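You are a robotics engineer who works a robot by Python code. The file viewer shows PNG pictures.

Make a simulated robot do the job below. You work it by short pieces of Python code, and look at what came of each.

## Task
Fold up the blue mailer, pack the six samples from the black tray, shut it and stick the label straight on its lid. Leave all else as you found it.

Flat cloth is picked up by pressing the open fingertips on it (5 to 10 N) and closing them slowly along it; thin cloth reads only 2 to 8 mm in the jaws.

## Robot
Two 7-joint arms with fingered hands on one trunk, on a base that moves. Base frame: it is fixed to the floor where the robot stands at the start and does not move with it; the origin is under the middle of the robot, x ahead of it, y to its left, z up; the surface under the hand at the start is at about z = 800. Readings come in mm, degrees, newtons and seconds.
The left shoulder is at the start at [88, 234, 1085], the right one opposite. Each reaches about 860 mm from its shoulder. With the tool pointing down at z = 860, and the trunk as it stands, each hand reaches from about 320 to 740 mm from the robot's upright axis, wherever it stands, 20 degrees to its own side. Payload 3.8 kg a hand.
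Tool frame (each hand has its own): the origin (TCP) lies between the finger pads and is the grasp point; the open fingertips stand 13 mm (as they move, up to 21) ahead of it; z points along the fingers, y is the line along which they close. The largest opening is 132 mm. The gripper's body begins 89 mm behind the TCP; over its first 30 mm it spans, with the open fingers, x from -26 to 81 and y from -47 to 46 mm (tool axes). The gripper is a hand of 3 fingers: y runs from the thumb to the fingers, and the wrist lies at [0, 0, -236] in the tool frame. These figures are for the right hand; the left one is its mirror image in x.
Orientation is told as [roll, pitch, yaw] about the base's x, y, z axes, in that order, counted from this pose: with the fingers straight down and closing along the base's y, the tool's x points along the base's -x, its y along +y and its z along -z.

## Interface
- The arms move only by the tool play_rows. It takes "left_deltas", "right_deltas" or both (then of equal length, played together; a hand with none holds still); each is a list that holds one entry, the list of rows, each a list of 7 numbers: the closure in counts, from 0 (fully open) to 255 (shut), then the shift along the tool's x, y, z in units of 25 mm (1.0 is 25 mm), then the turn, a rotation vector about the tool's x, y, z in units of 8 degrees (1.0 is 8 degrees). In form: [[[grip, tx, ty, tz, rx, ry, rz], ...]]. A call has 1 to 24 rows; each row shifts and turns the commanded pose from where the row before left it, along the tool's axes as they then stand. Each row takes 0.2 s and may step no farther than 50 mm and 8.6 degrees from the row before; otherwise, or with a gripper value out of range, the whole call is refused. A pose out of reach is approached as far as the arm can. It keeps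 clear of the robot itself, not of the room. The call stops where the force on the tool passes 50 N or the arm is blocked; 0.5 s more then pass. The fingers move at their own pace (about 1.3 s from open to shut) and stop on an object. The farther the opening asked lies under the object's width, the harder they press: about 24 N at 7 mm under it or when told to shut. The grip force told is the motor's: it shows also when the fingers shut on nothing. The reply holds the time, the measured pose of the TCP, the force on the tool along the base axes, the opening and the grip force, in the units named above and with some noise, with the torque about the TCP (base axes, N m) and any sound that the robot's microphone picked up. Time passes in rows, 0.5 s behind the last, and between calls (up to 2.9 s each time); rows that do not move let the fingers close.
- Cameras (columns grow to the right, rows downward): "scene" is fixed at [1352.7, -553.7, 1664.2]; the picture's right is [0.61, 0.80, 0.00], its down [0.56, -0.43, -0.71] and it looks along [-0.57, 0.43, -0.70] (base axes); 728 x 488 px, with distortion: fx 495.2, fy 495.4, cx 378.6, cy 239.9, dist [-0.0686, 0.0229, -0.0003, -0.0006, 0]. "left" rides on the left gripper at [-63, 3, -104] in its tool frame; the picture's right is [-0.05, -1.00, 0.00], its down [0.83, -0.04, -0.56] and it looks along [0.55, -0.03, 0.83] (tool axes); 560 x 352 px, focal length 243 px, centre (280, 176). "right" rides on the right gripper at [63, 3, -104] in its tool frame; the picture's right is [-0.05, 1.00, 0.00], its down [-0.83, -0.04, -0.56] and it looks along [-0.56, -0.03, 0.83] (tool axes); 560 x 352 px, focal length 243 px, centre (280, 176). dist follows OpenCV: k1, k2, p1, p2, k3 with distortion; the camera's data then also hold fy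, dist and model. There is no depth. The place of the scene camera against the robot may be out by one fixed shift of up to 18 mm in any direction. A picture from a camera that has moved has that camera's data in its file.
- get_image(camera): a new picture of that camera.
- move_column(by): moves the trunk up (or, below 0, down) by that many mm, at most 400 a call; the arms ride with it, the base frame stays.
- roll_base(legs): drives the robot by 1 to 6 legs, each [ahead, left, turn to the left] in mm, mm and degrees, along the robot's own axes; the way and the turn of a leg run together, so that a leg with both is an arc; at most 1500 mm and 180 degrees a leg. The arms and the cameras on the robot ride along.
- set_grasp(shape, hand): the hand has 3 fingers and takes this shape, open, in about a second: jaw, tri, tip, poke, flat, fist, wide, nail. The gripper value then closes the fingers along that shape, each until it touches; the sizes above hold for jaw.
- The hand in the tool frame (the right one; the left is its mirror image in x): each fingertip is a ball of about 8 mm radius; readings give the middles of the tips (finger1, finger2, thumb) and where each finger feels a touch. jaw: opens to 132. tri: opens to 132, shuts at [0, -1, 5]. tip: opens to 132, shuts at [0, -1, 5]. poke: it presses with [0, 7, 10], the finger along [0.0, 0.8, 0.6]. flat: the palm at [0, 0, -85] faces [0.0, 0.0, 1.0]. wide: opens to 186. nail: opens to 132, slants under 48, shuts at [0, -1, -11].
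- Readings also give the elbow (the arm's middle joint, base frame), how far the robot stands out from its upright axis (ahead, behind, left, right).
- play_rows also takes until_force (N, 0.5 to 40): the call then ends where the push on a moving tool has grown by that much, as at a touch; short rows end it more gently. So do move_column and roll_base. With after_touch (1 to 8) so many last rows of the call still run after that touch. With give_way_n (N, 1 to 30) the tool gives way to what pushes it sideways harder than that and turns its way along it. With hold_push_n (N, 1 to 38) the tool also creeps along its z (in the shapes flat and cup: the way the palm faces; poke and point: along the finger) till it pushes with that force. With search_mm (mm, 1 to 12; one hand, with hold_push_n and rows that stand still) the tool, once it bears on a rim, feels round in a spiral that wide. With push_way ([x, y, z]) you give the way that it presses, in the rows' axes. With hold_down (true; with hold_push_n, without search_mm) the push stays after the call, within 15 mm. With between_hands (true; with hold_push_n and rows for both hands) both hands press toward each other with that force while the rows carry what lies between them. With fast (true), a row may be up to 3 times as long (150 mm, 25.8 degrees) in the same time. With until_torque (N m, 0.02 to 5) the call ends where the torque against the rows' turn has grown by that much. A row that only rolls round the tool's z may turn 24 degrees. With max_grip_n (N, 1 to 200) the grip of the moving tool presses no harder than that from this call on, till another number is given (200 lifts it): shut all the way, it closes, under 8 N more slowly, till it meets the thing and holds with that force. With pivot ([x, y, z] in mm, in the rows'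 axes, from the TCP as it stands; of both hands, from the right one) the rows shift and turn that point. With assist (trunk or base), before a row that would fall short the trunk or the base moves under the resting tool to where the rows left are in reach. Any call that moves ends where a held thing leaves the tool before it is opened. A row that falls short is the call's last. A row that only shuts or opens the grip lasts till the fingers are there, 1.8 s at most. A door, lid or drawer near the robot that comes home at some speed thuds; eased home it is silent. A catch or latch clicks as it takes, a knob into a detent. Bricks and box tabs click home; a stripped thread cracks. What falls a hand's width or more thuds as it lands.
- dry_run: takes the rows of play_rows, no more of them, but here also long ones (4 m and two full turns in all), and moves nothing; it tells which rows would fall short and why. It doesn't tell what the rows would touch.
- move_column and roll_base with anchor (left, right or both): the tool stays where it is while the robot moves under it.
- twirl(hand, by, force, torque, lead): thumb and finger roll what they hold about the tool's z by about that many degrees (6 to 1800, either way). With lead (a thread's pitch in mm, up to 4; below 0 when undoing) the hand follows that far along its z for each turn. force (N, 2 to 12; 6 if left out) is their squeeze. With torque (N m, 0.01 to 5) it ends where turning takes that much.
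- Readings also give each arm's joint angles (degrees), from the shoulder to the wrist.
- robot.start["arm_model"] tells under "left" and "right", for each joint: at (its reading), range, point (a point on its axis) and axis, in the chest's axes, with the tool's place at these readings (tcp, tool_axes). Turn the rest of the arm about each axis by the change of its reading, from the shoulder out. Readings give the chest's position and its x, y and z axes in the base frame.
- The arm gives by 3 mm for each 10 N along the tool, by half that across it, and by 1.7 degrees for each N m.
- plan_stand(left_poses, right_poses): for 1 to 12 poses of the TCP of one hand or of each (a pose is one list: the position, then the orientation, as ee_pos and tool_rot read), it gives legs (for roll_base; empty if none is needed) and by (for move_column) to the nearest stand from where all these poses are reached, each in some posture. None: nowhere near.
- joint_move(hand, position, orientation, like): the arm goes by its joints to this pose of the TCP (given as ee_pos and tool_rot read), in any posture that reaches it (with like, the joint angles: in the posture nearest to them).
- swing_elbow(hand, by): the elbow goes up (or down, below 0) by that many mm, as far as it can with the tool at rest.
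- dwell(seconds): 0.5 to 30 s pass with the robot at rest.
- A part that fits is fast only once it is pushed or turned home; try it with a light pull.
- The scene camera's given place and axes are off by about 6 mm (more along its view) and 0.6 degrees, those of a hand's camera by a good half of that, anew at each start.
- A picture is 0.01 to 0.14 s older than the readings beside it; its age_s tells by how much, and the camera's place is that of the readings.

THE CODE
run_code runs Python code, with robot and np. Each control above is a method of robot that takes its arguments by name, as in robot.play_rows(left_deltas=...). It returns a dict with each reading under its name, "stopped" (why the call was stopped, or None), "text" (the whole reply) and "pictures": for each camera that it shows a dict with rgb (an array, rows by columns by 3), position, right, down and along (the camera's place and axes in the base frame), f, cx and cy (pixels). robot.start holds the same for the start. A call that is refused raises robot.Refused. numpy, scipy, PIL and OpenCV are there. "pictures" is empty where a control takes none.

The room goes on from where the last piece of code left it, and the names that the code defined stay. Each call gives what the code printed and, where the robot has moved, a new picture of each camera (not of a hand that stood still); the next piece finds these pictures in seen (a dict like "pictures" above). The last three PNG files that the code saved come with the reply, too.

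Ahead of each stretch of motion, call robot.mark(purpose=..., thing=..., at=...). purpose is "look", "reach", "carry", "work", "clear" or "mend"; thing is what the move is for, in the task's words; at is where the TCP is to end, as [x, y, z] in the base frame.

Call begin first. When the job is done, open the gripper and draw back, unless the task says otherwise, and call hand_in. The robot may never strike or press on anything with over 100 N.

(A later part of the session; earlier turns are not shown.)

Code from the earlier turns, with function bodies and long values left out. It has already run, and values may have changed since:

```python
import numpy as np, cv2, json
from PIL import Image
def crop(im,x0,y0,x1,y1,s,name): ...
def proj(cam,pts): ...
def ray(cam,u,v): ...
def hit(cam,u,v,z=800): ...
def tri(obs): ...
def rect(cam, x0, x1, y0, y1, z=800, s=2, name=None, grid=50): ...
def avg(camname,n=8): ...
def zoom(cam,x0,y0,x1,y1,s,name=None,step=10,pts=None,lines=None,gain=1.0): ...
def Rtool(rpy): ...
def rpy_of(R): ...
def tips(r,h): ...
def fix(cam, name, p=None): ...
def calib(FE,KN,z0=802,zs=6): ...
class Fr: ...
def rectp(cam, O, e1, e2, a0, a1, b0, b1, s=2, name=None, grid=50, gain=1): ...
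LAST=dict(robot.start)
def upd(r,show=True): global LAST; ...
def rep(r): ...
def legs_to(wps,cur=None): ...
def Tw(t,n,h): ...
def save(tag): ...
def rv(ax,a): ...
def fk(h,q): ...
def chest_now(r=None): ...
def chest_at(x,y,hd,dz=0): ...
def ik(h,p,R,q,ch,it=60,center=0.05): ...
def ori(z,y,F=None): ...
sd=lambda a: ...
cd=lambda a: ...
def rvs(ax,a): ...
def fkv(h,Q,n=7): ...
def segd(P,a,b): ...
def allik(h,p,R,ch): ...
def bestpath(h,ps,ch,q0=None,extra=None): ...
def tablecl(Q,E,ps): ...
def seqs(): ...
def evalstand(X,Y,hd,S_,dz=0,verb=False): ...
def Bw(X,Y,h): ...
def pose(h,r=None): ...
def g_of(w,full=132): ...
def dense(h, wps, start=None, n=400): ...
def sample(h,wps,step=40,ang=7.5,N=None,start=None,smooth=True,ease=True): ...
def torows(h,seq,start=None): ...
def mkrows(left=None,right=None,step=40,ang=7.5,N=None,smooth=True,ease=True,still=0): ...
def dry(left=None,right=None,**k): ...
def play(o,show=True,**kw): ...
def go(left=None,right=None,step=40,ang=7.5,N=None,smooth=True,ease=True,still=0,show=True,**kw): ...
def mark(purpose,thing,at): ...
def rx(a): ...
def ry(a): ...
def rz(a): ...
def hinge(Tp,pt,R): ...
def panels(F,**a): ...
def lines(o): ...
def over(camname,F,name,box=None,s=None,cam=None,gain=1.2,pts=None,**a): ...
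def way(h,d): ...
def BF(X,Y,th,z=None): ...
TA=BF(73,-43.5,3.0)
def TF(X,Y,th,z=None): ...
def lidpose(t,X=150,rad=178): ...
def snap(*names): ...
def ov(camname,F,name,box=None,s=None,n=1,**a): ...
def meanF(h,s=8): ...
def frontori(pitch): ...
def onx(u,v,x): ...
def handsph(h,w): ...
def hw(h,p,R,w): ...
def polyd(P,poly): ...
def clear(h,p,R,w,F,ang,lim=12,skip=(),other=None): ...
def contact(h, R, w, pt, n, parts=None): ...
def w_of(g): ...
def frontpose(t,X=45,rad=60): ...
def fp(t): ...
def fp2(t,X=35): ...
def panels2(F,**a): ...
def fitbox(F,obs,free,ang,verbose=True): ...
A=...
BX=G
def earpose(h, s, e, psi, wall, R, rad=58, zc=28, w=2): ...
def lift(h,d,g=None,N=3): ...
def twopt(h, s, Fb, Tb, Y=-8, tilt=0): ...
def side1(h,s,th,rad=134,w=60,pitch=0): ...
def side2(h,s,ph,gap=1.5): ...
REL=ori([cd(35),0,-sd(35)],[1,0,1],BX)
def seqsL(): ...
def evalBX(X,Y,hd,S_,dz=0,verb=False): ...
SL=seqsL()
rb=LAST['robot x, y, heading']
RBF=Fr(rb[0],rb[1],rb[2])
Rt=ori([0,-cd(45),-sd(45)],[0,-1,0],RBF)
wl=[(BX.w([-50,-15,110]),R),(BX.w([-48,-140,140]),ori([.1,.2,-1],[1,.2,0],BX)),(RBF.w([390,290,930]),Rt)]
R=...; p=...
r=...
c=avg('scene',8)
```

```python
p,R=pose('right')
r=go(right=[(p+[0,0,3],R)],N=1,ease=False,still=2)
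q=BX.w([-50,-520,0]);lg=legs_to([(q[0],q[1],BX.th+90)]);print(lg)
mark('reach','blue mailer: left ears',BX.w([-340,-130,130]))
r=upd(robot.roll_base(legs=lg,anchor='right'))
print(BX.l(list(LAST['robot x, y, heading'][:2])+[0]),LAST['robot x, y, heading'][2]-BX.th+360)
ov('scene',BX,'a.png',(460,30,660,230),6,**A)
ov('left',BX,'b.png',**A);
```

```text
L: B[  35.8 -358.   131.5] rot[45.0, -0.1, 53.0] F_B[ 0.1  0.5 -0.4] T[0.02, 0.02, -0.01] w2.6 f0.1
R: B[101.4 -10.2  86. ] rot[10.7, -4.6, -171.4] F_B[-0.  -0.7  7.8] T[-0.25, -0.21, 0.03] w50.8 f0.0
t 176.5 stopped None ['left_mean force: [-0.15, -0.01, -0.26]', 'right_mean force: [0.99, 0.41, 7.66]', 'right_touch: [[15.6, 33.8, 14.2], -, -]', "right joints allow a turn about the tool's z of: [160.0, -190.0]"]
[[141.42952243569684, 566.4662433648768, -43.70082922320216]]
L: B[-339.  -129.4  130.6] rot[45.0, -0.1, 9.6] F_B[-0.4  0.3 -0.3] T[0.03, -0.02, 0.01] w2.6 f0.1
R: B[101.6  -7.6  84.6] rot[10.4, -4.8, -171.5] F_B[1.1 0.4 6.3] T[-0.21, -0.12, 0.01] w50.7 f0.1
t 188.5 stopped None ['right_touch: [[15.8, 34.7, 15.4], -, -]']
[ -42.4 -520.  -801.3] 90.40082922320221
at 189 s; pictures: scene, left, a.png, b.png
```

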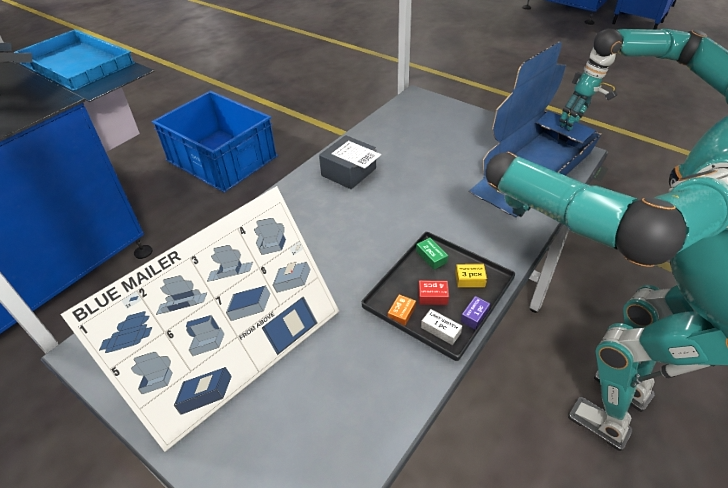

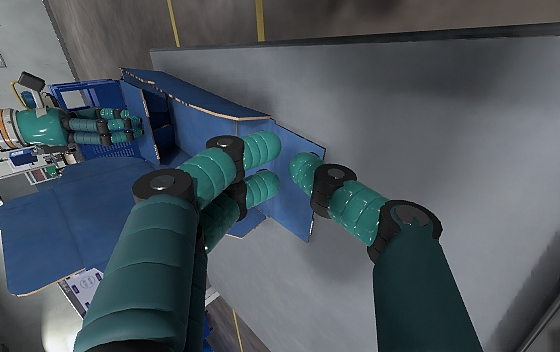

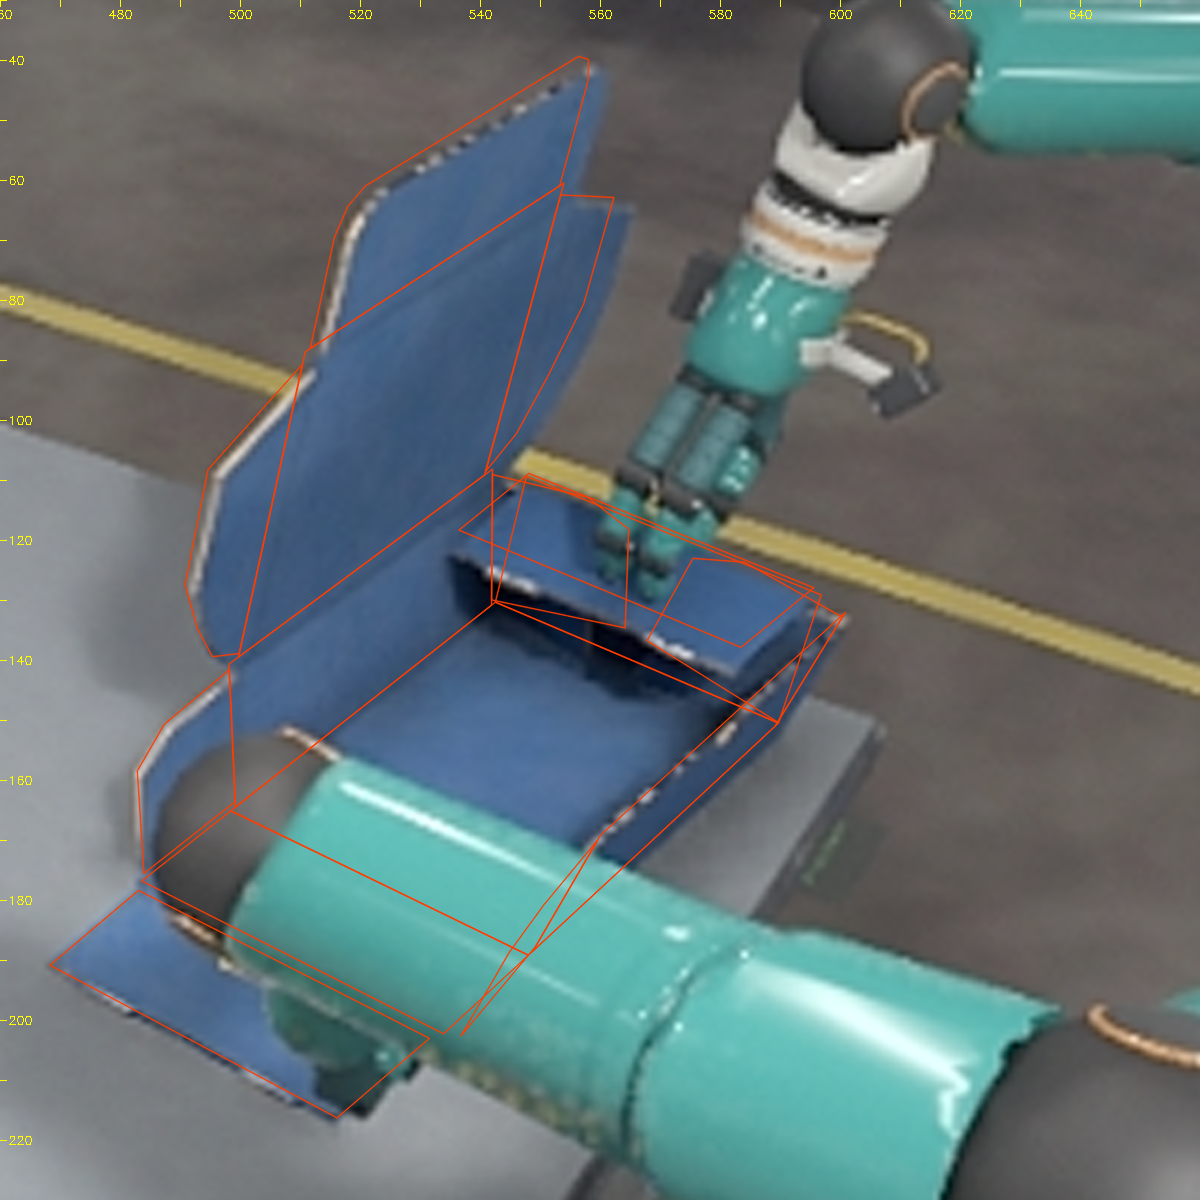

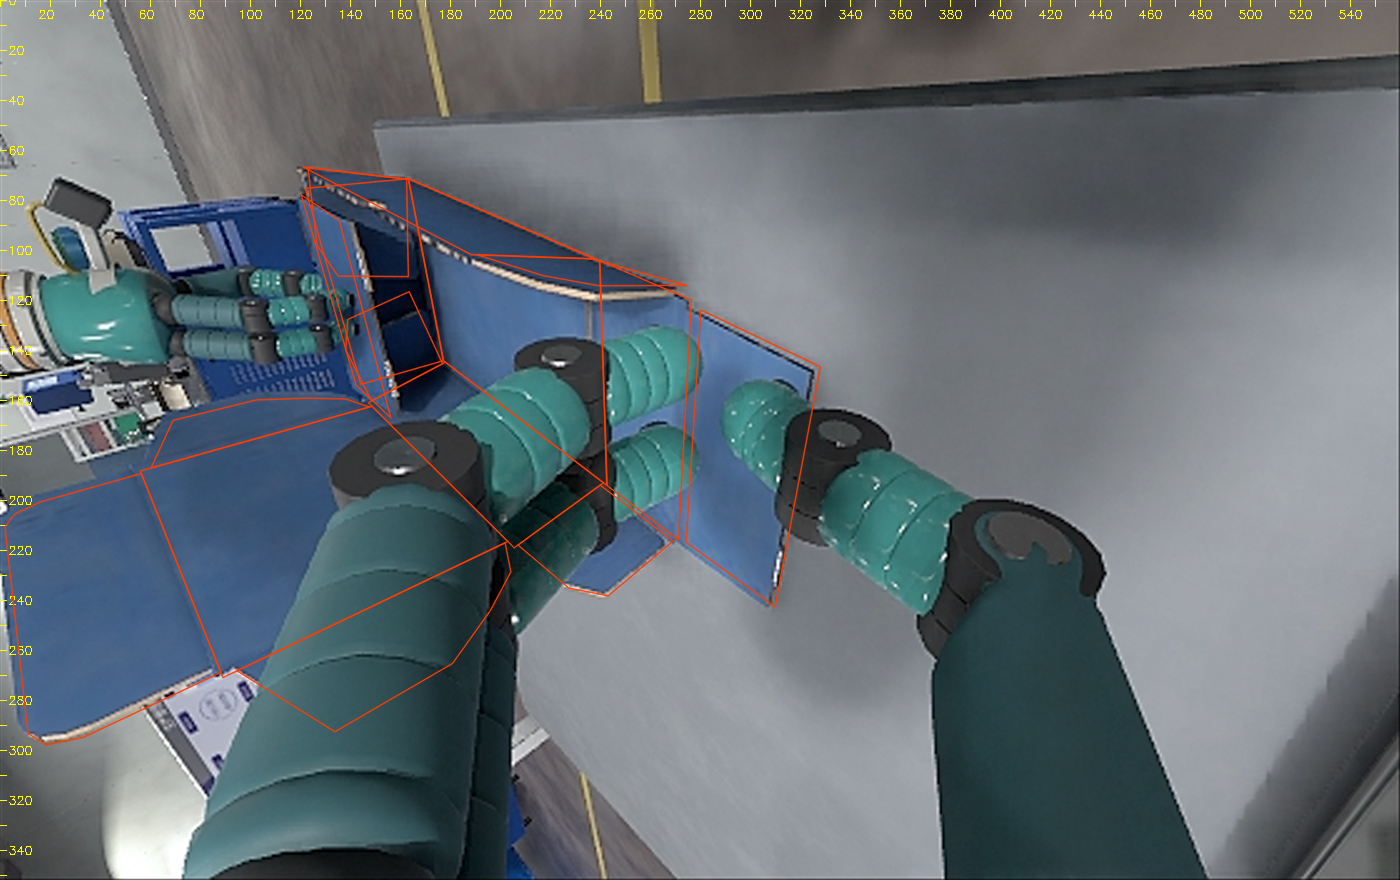

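```python
A.update(front=81,back=79,lid=15,efL=-4)
p,R=pose('right')
REL=ori([cd(37),0,-sd(37)],[1,0,1],BX)
swF=[earpose('left',-1,-1,psi,81,REL,zc=31) for psi in range(0,151,15)]
bkF=[earpose('left',-1,-1,psi,81,REL,zc=31) for psi in (135,118,100,82,66)]
swB=[earpose('left',-1,1,psi,79,REL,zc=31) for psi in range(0,151,15)]
bkB=[earpose('left',-1,1,psi,79,REL,zc=31) for psi in (135,118,100,82,66)]
w0=[(BX.w([-250,-128,55]),REL,g_of(4)),(BX.w([-198,-124,31]),REL)]
w1=[(BX.w([-205,15,34]),REL),(BX.w([-230,75,34]),REL),(BX.w([-225,119,32]),REL),(BX.w([-196,120,30]),REL)]
for p_,R_,g in sample('left',w0,step=25): print(BX.l(p_),clear('left',p_,R_,4,BX,A,lim=8))
for p_,R_,g in sample('left',w1,step=25,start=bkF[-1]): print(BX.l(p_),clear('left',p_,R_,4,BX,dict(A,efL=84),lim=8))
r=dry(left=w0+swF+bkF+w1+swB+bkB)
if 'every row' in r['text']:
    mark('reach','blue mailer: front left ear',w0[-1][0])
    r=go(left=w0,right=[(p+[0,0,-5],R)],step=30)
    assert not r['stopped']
    mark('work','blue mailer: fold the front left ear in',swF[-1][0])
    r=go(left=swF,step=13,ease=False,still=2)
    ov('left',BX,'a.png',**dict(A,efL=150));
```

```text
[-332.3 -129.6  122.8] []
[-316.7 -130.   106.3] []
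[-300.3 -130.    91.2] []
[-283.1 -129.7   77.3] []
[-265.4 -129.    64.7] []
[-247.1 -127.8   53.3] []
[-227.8 -126.4   43.3] []
[-207.4 -124.8   34.5] []
[-198. -124.   31.] ['efL:f22:6']
[-170.4  -39.9   30.8] []
[-184.4  -20.2   32.6] []
[-197.1    0.3   33.7] []
[-208.3   21.4   34. ] []
[-220.    43.2   34. ] []
[-228.6   65.8   34. ] []
[-230.3   92.2   33.7] []
[-226.7  117.5   32.3] []
[-209.9  119.8   30.8] ['ebL:f12:7']
[-196.  120.   30.] ['ebL:f12:5']
26 rows: every row is in reach
left fingertips at the last pose, as now bent (base frame): [[683.0, 391.0, 836.0], [659.0, 387.0, 836.0], [673.0, 376.0, 820.0]]
L: B[-197.2 -122.8   31.1] rot[52.8, -0.1, 9.2] F_B[-0.5  0.2  1.4] T[0.01, 0.02, 0.01] w2.6 f0.0
R: B[101.4  -8.9  83.3] rot[10.8, -4.6, -171.4] F_B[-0.2 -0.5  6.1] T[-0.21, -0.12, -0.01] w51.5 f0.0
t 190.6 stopped None ['right_touch: [[15.9, 35.0, 14.0], -, -]', "left joints allow a turn about the tool's z of: [120.0, -270.0]", "right joints allow a turn about the tool's z of: [190.0, -140.0]"]
L: B[-89.3 -38.4  31.8] rot[53.2, 0.3, 9.2] F_B[-0.8  1.3 -0.4] T[-0.03, -0.03, 0.01] w3.0 f0.1
R: B[102.1  -9.4  81. ] rot[10.5, -4.6, -171.6] F_B[2.6 0.8 2.4] T[-0.03, -0.03, -0.02] w49.3 f0.0
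t 194.1 stopped None ['left_mean force: [-0.38, -0.1, -0.11]', 'left_touch: [[-16.0, 8.9, 14.8], -, -]', 'right_mean force: [-0.7, 1.4, 2.86]', 'right_touch: [[16.2, 32.7, 14.9], -, [0.7, -26.2, 6.0]]', "left joints allow a turn about the tool's z of: [120.0, -260.0]"]
at 194 s; pictures: scene, right, left, a.png
```

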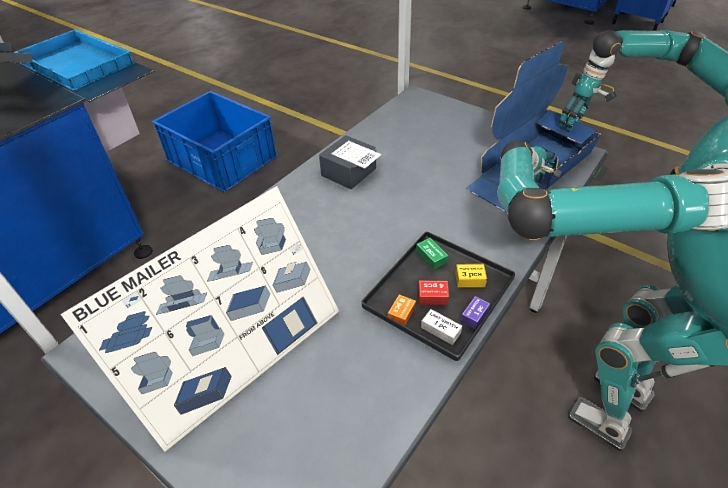

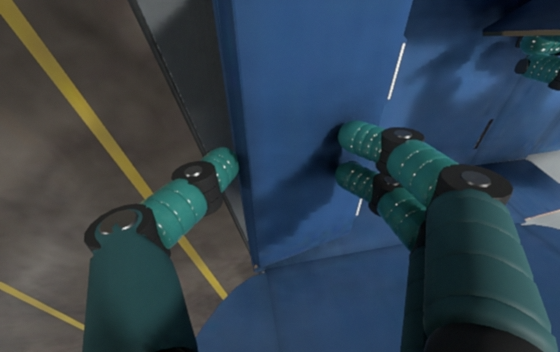

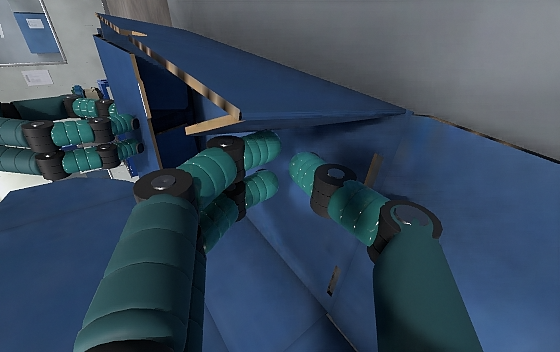

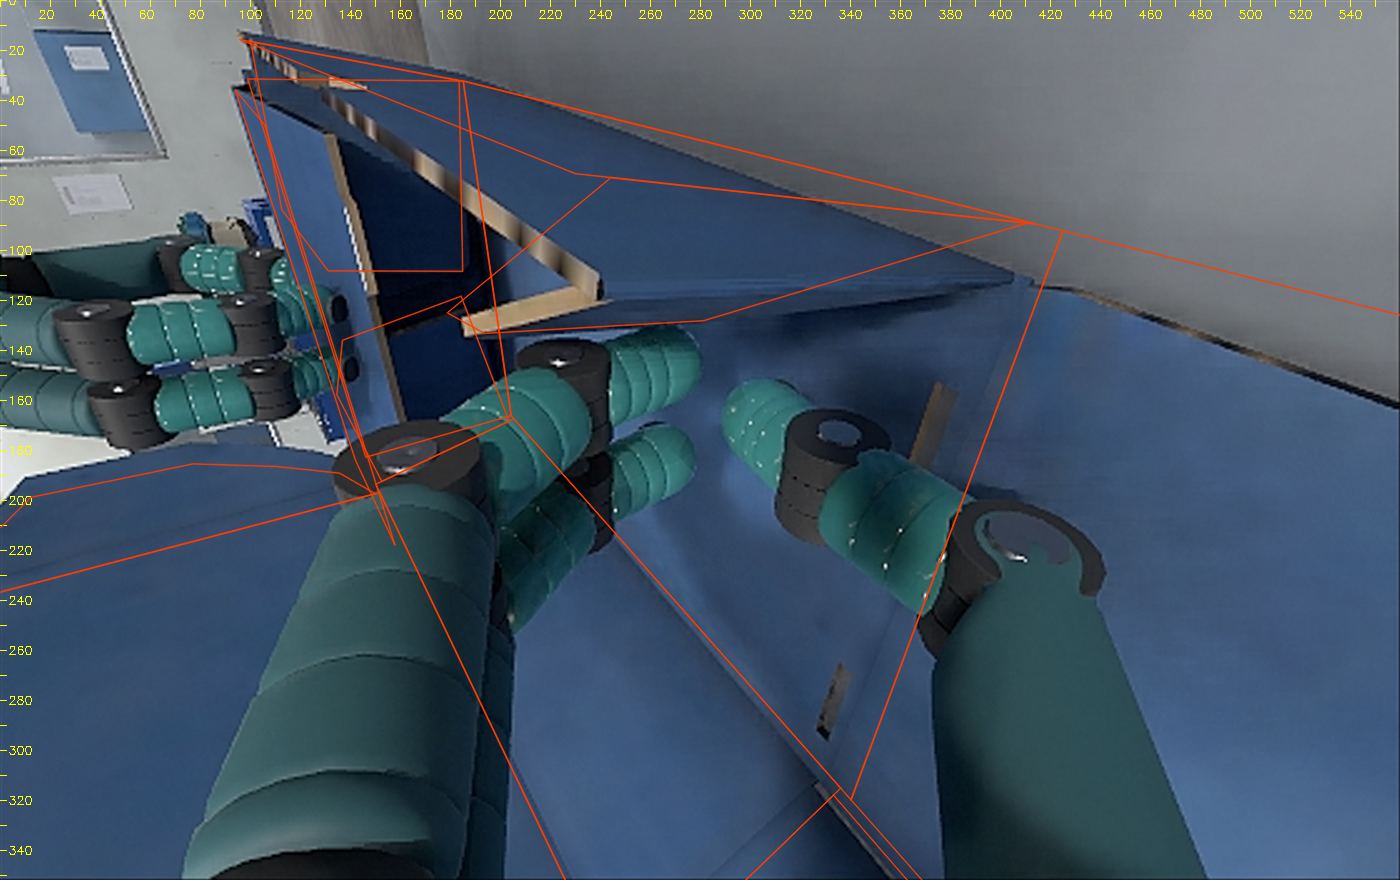

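```python
c=fix(avg('scene',4),'scene');cl=fix(avg('left',2),'left');cr=fix(avg('right',2),'right')
zoom(c,460,30,660,230,6,'a.png',gain=1.6)
zoom(cr,0,0,560,352,2.5,'b.png',gain=1.6);
```

```text
at 194 s; pictures: a.png, b.png
```

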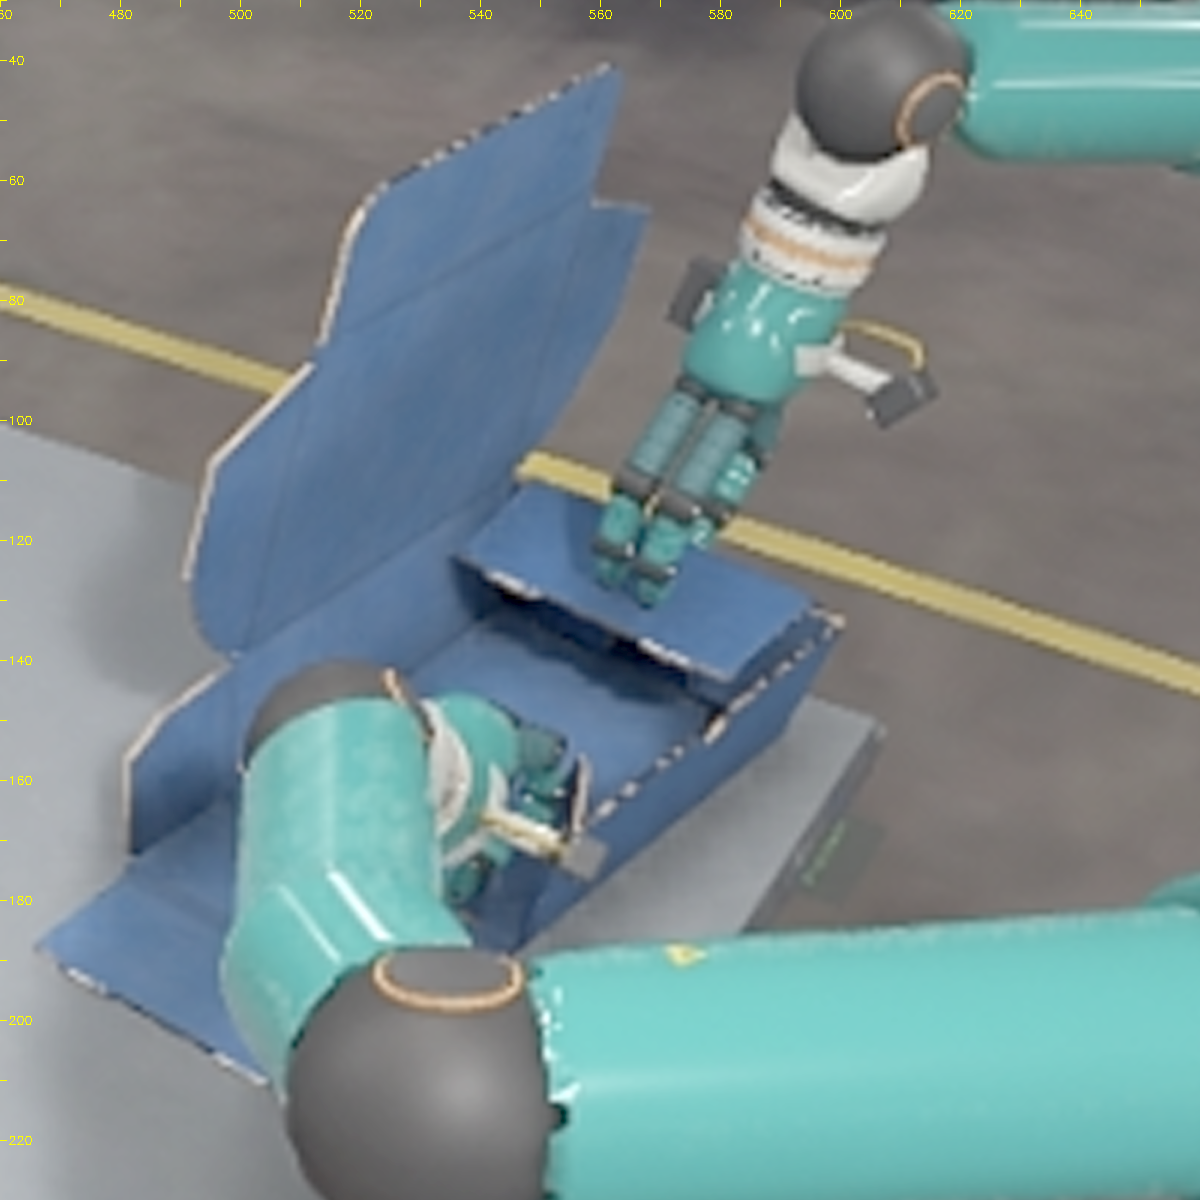

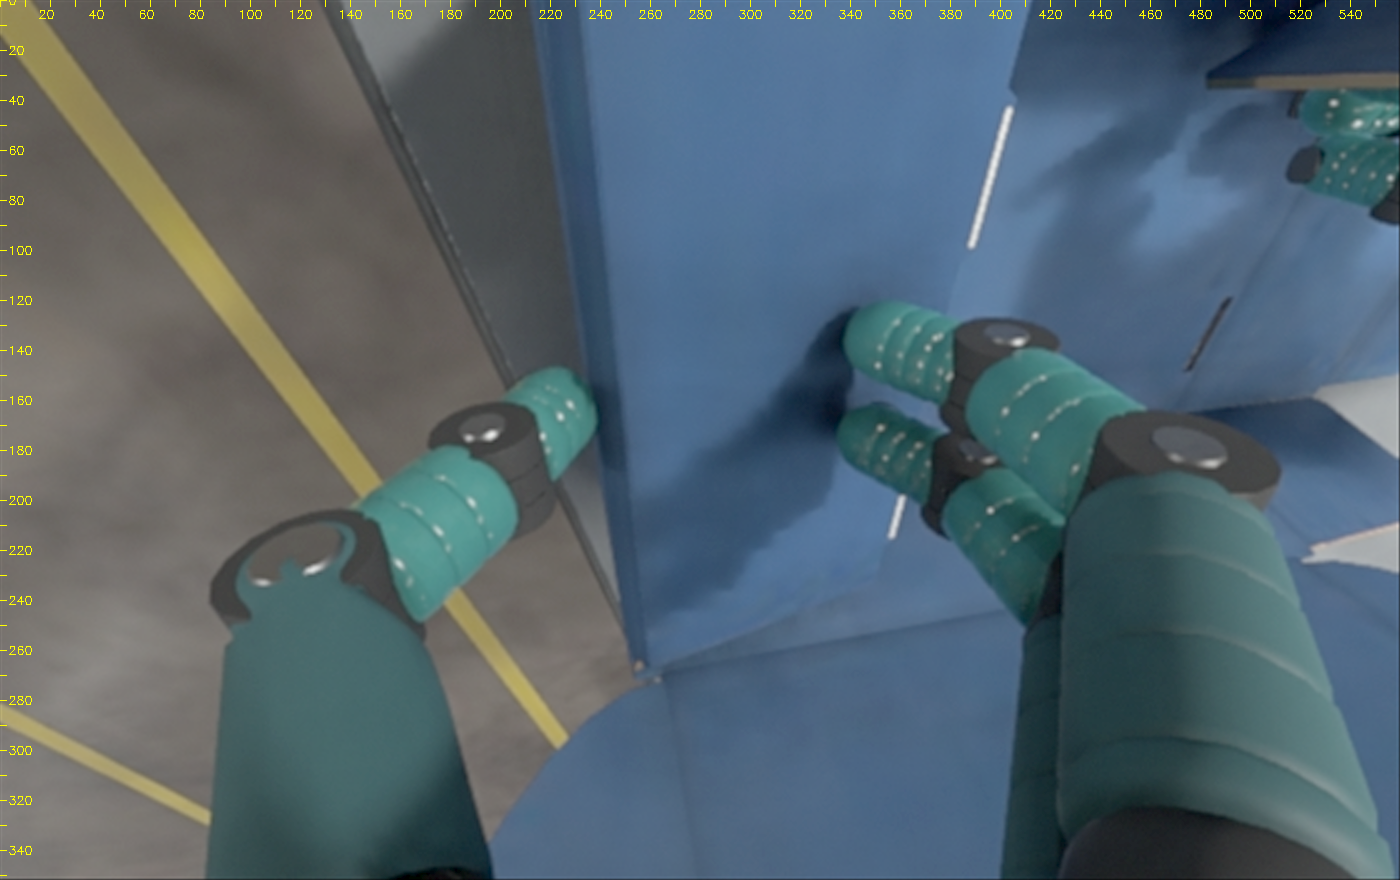

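```python
A.update(efL=148)
G,A=fitbox(BX,[(c,'inL',2,465.8,187.8),(c,'ebL',1,482,172.3),(c,'ebL',2,481.3,156),(c,'dustL',4,495.3,107.3),(c,'dustR',4,568,64.8),(c,'front',2,600,133.5),(c,'base',1,590,151),(c,'inR',1,581.5,143),(c,'inR',2,535,123),
 (cl,'front',1,239,112),(cl,'front',0,405,111),(cl,'slots',7,378,154),(cl,'slots',4,329,295),(cl,'slots',5,337,266),(cr,'slots',5,490.5,119.5),(cr,'slots',4,475,148),(cr,'lid',3,265,268)],['X','Y','th','front','back','lid','inR'],A)
over('scene',G,'a.png',(460,30,660,230),6,cam=c,**A)
over('left',G,'b.png',cam=cl,**A)
```

```text
{'X': 3.2, 'Y': 2.4, 'th': -2.3, 'front': 81.3, 'back': 78.7, 'lid': 16.6, 'inR': 104.9} res [-0.3 -0.4  0.3  0.8  0.5 -0.1  1.  -0.1 -0.2 -1.5  0.6 -2.3  0.6 -0.2  0.4  0.4  1.8 -0.2 -0.8 -0.1  0.7 -0.5  1.2  0.9  1.1 -0.6  1.3  2.  -1.3  2.  -0.5
 -0.3  0.6  2.7]
at 194 s; pictures: a.png, b.png
```

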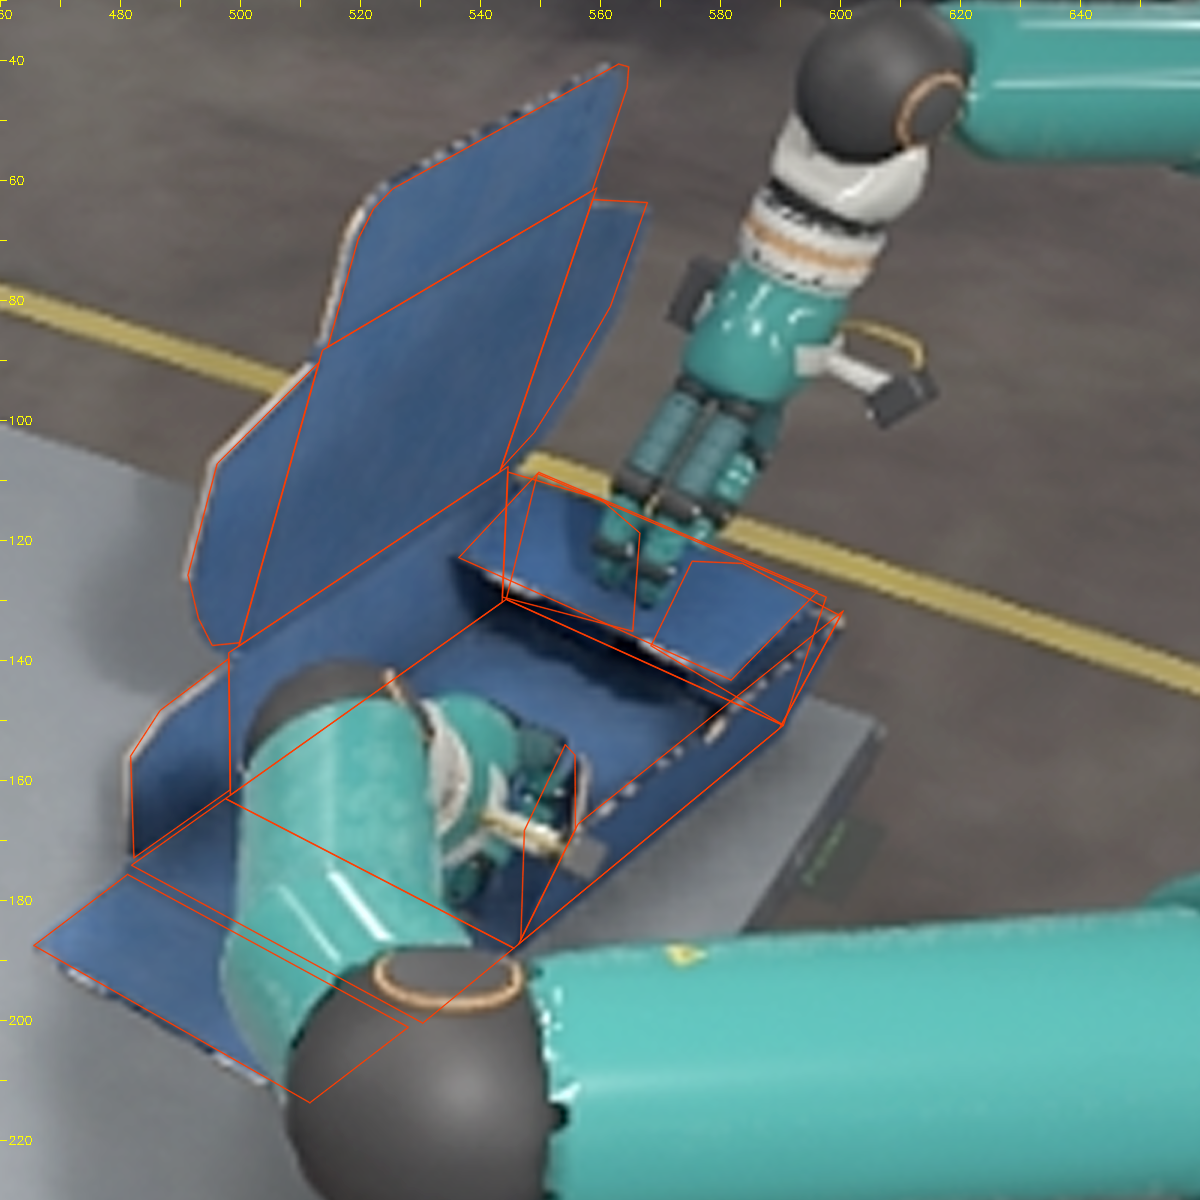

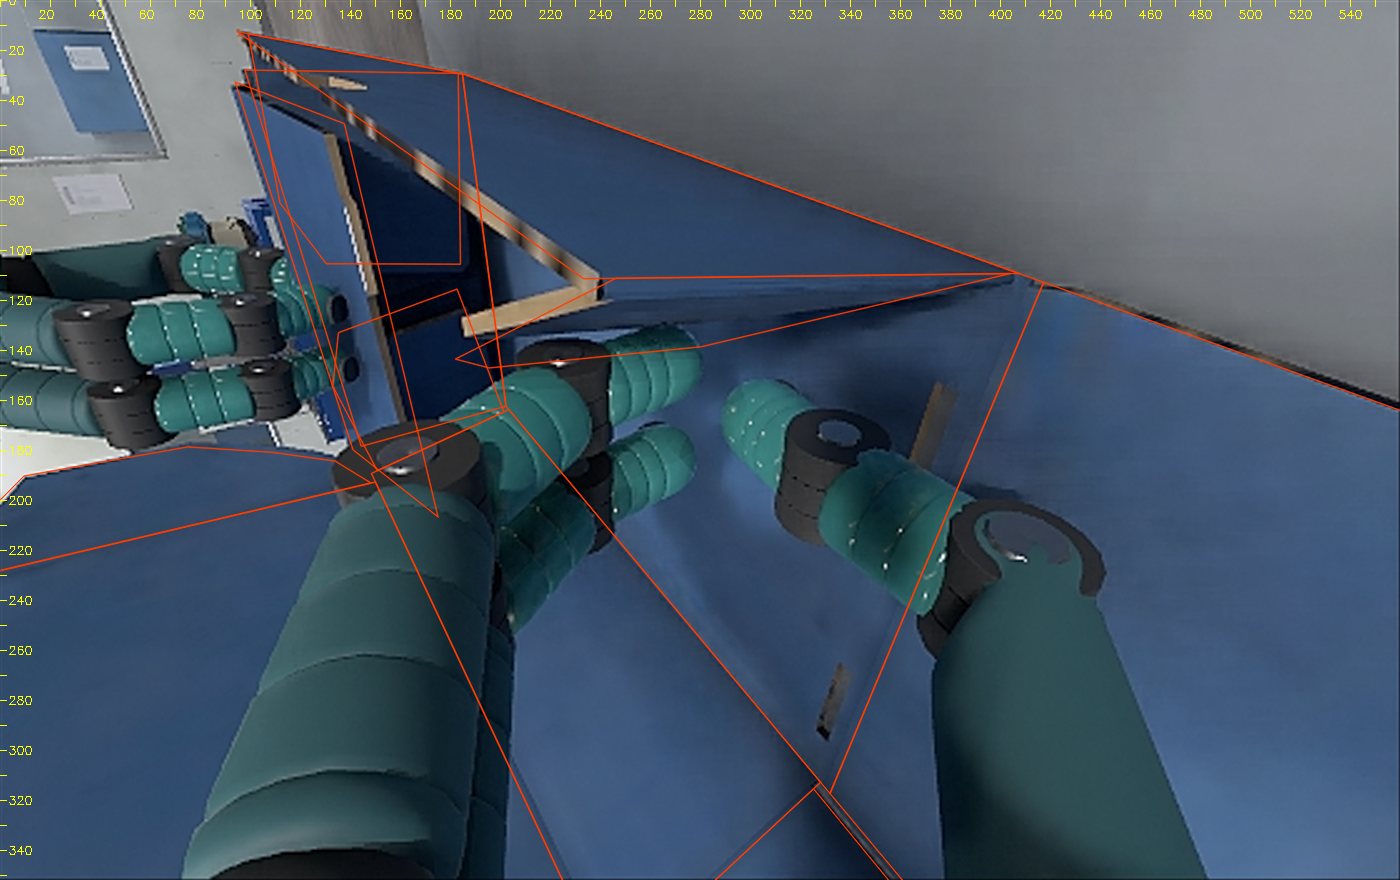

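```python
BX=G;B=BX
REL=ori([cd(37),0,-sd(37)],[1,0,1],BX)
bkF=[earpose('left',-1,-1,psi,81,REL,zc=31) for psi in (135,118,100,82,66)]
swB=[earpose('left',-1,1,psi,79,REL,zc=31) for psi in range(0,151,15)]
bkB=[earpose('left',-1,1,psi,79,REL,zc=31) for psi in (135,118,100,82,66)]
w1=[(BX.w([-205,15,34]),REL),(BX.w([-230,75,34]),REL),(BX.w([-225,119,32]),REL),(BX.w([-196,120,30]),REL)]
mark('reach','blue mailer: rear left ear',w1[-1][0])
r=go(left=bkF+w1,step=22,ease=False,show=False);assert not r['stopped']
P2={f:side2('right',1,f) for f in range(0,181,5)}
print(BX.l(pose('right')[0]),BX.l(P2[105][0]),BX.l(P2[120][0]),BX.l(tips(LAST,'right')))
```

```text
[98.8 -7.2 80.7] [103.6  -8.4  67.8] [104.9  -8.4  58.6] [[ 66.4 -20.   80.7]
 [ 65.3   3.7  83. ]
 [132.1  -5.5  70.6]]
at 198 s; pictures: scene, left
```

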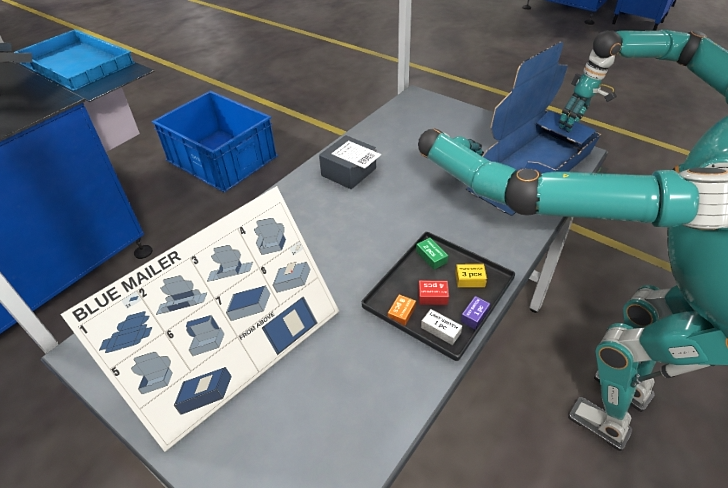

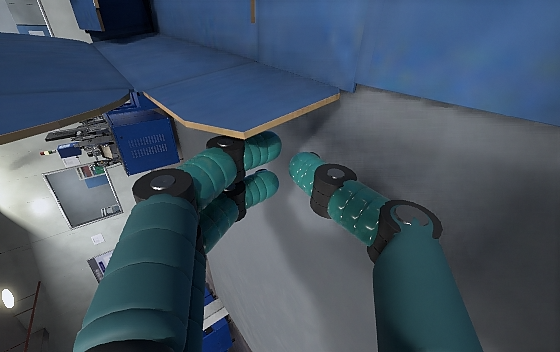

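```python
mark('work','blue mailer: roll the right inner wall down',P2[135][0])
r=go(right=[P2[f] for f in (110,120,130,140)],step=4,ang=3,ease=False,until_force=12)
print(BX.l(tips(LAST,'right')))
c=avg('scene',4)
Image.fromarray(np.hstack([zoom(c,520,95,612,165,9,gain=2.4),over('scene',BX,None,(520,95,612,165),9,cam=c,gain=2.4,**A)])).save('a.png')
```

```text
L: B[-195.2  119.9   28.1] rot[52.9, -0.1, 6.6] F_B[ 0.5 -0.4  0.1] T[0.02, -0.01, -0.03] w3.1 f0.0
R: B[105.5  -8.4  52.6] rot[3.1, -5.2, -173.2] F_B[-3.3 -0.9  9.7] T[-0.33, -0.07, 0.02] w44.2 f5.0
t 199.8 stopped None ['right_touch: [[15.3, 28.9, 11.5], [-7.8, 28.1, 12.0], -]', "right joints allow a turn about the tool's z of: [190.0, -150.0]"]
[[ 74.2 -19.7  49.1]
 [ 75.8   3.7  51.1]
 [133.1  -8.1  47.6]]
at 200 s; pictures: scene, right, a.png
```

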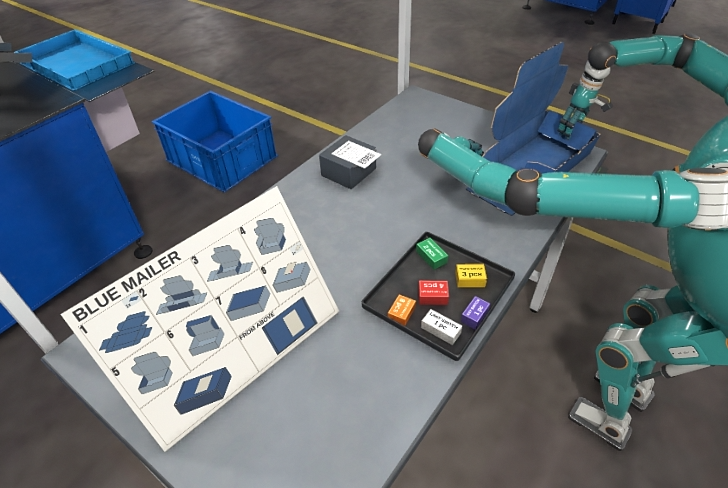

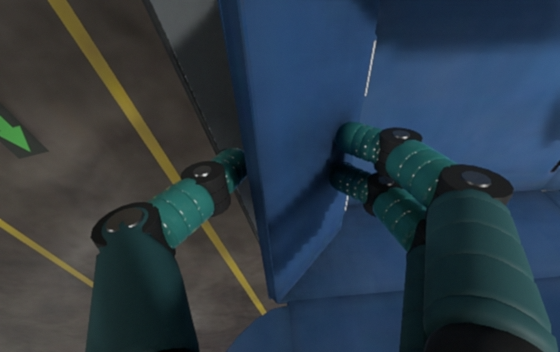

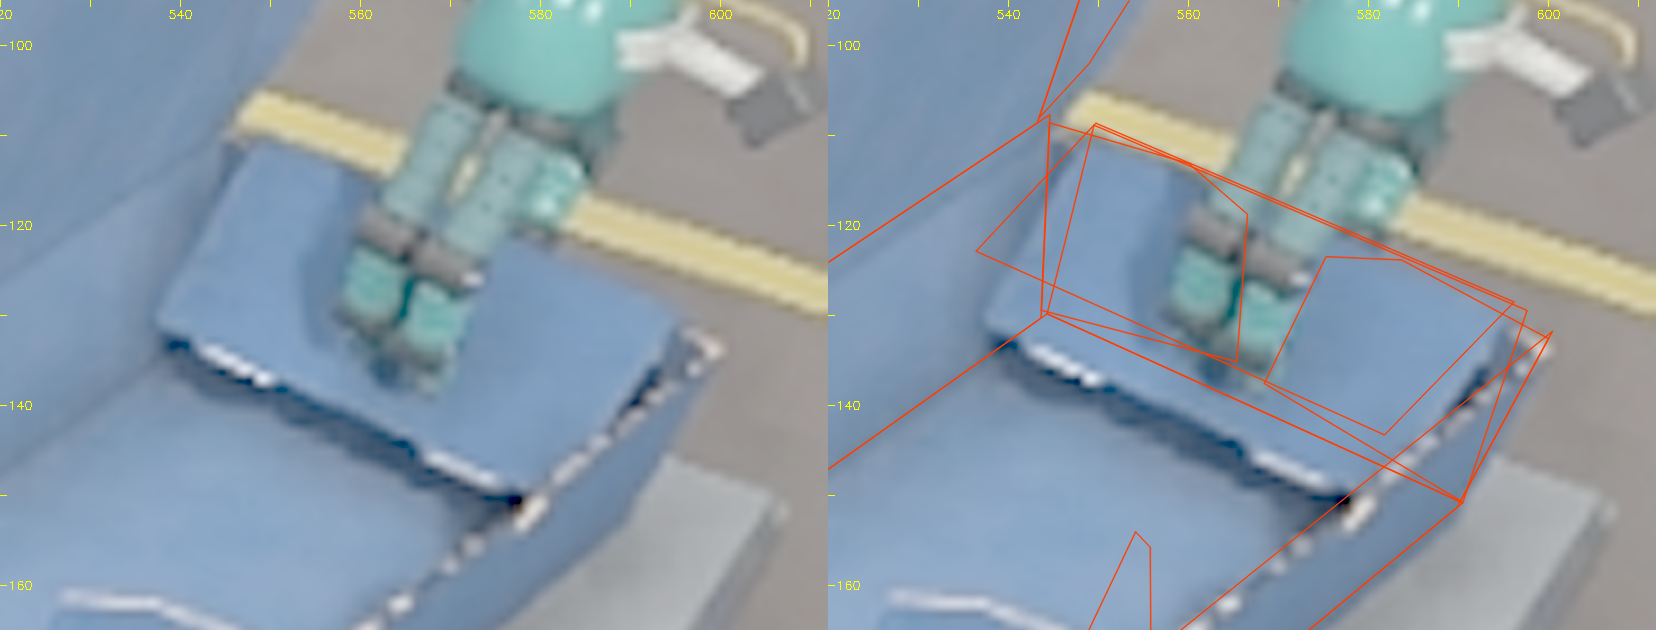

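```python
mark('work','blue mailer: press the right inner wall out against the ears',P2[180][0])
r=go(right=[P2[f] for f in (150,160,170,180)],step=2.5,ang=3,ease=False,still=3,until_force=15,max_grip_n=20)
print(BX.l(tips(LAST,'right')))
c=avg('scene',4)
Image.fromarray(np.hstack([zoom(c,520,95,612,165,9,gain=2.4),over('scene',BX,None,(520,95,612,165),9,cam=c,gain=2.4,**dict(A,inR=180))])).save('a.png')
ov('right',None,'b.png',gain=1.8);
```

```text
L: B[-195.   119.9   28.2] rot[52.9, 0.0, 6.6] F_B[-0.1 -0.2  0.5] T[0.01, -0.01, -0.01] w3.1 f0.1
R: B[125.9  -7.5  35. ] rot[-1.4, -5.0, -172.9] F_B[-3.3 -0.7  8.8] T[-0.23, -0.05, 0.0] w43.1 f5.2
t 202.9 stopped None ['left_mean force: [-0.16, 0.15, 0.02]', 'right_mean force: [0.81, -2.89, 9.27]', 'right_touch: [[12.1, 24.9, 7.9], [-10.6, 24.7, 8.1], [-0.7, -20.1, 3.0]]', "right joints allow a turn about the tool's z of: [200.0, -150.0]"]
[[ 95.8 -19.1  28.8]
 [ 96.4   4.7  31.1]
 [153.8  -7.2  32.2]]
at 203 s; pictures: scene, right, a.png, b.png
```

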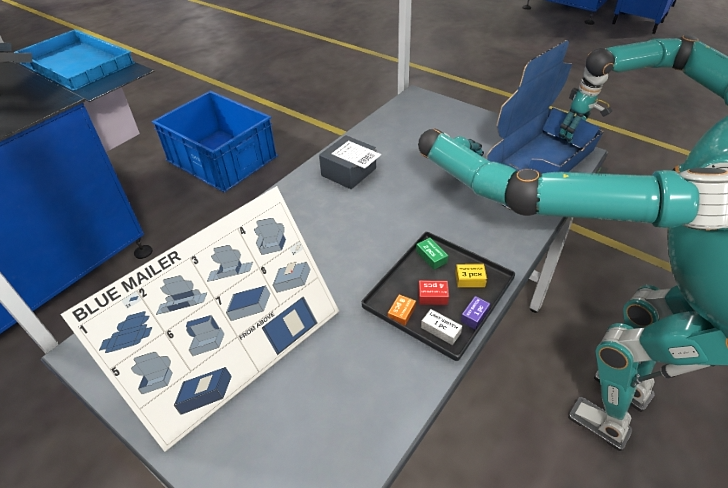

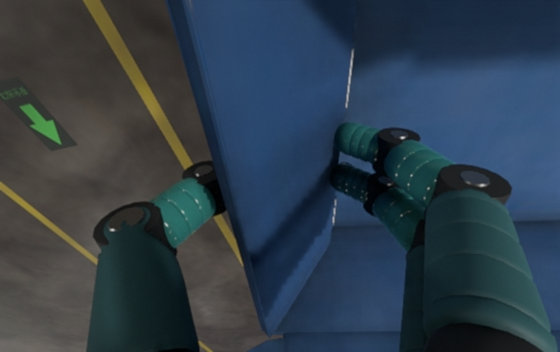

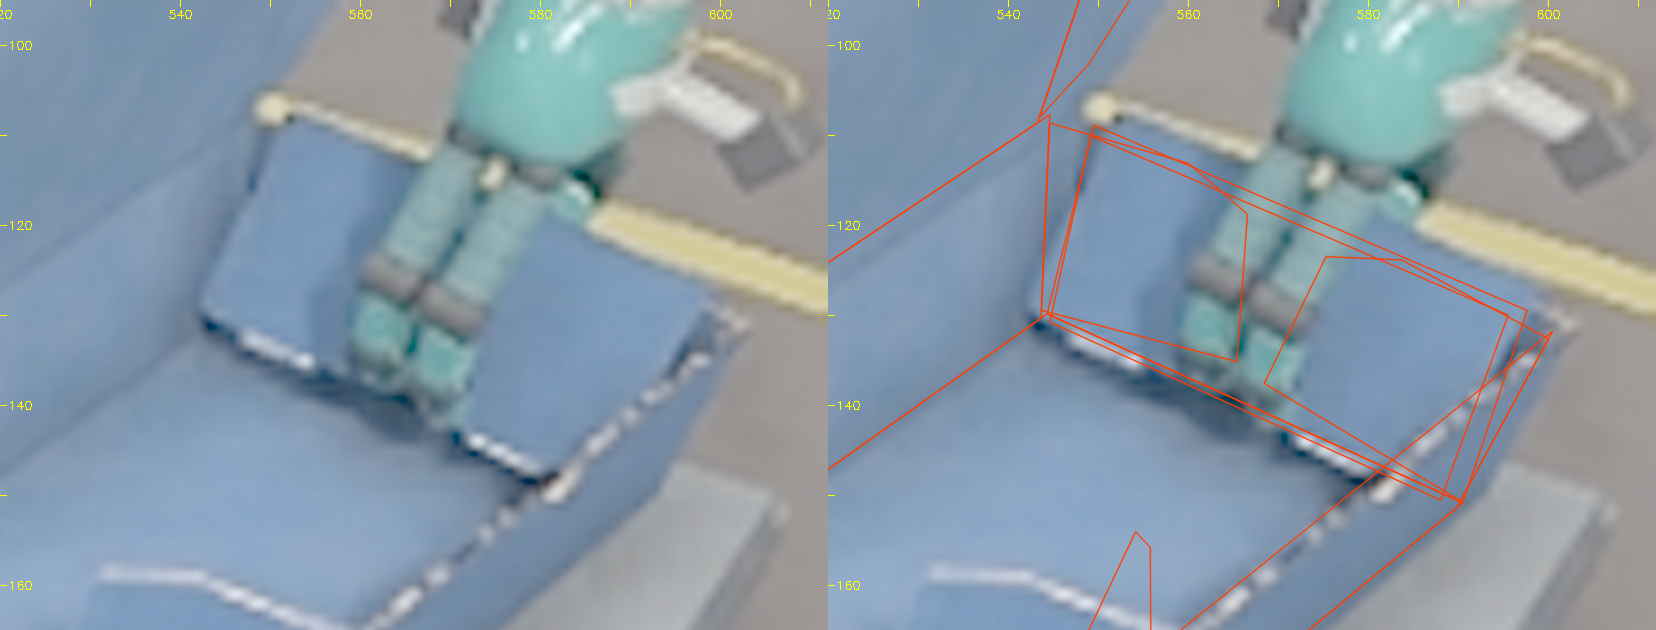

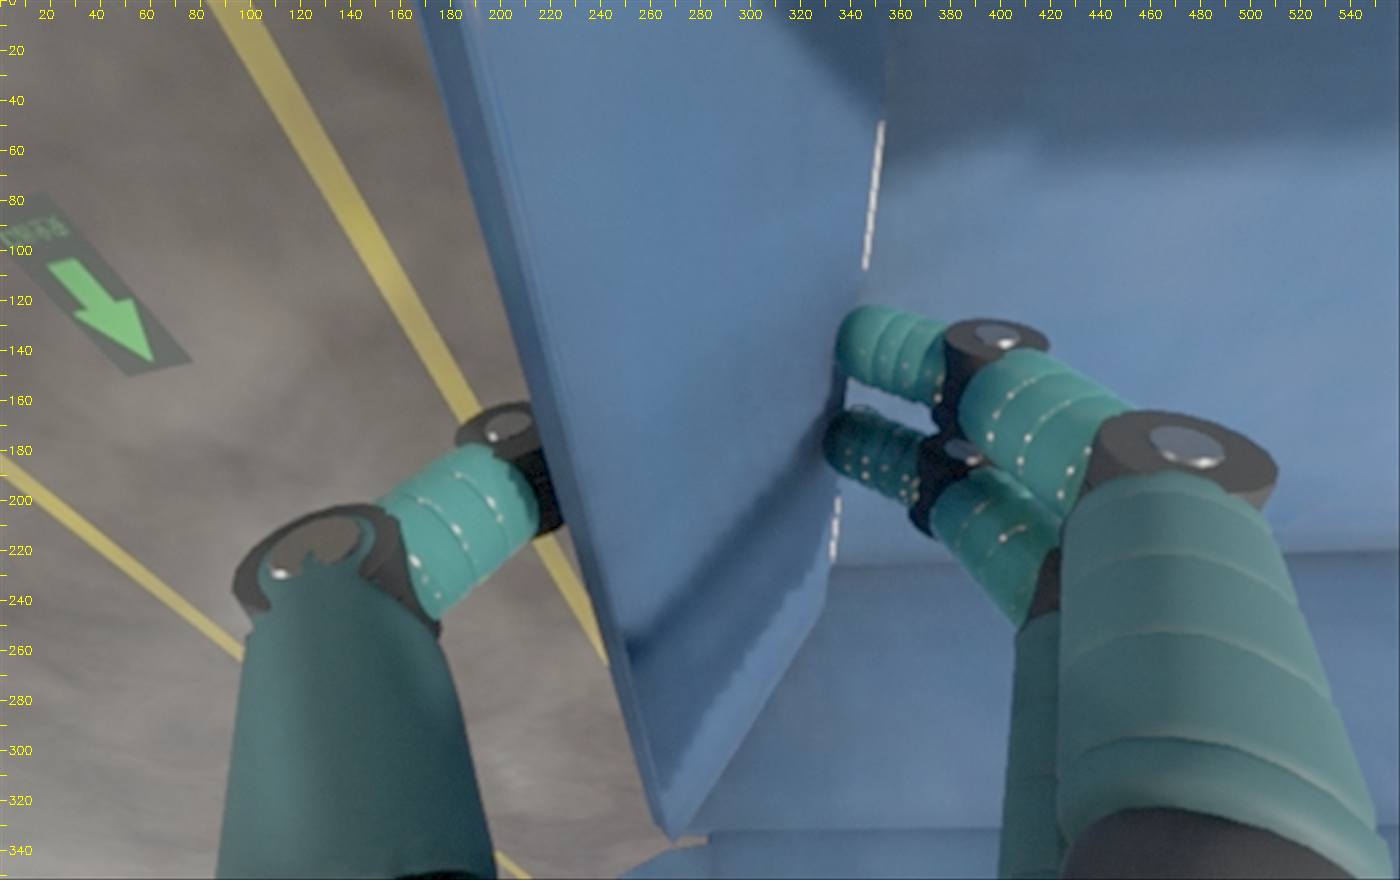

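```python
r=play({'right':[[255,0,0,0,0,0,0]]},max_grip_n=24)
print(BX.l(tips(LAST,'right')))
```

```text
L: B[-194.9  120.    28.2] rot[52.9, 0.0, 6.6] F_B[-0.3  0.4 -0.1] T[0.01, 0.01, -0.01] w3.1 f0.1
R: B[125.9  -7.5  34.9] rot[-1.4, -5.0, -172.9] F_B[-4.2 -0.3  8.9] T[-0.26, -0.05, 0.02] w43.7 f5.4
t 203.3 stopped None ['left_mean force: [0.17, 0.1, 0.07]', 'right_mean force: [0.27, -3.5, 8.56]', 'right_touch: [[11.6, 24.5, 7.5], [-10.8, 23.6, 8.1], [0.6, -19.9, 2.6]]', "right joints allow a turn about the tool's z of: [200.0, -150.0]"]
[[ 95.8 -19.1  28.7]
 [ 96.4   4.7  31. ]
 [153.8  -7.2  32.1]]
at 203 s; pictures: scene
```

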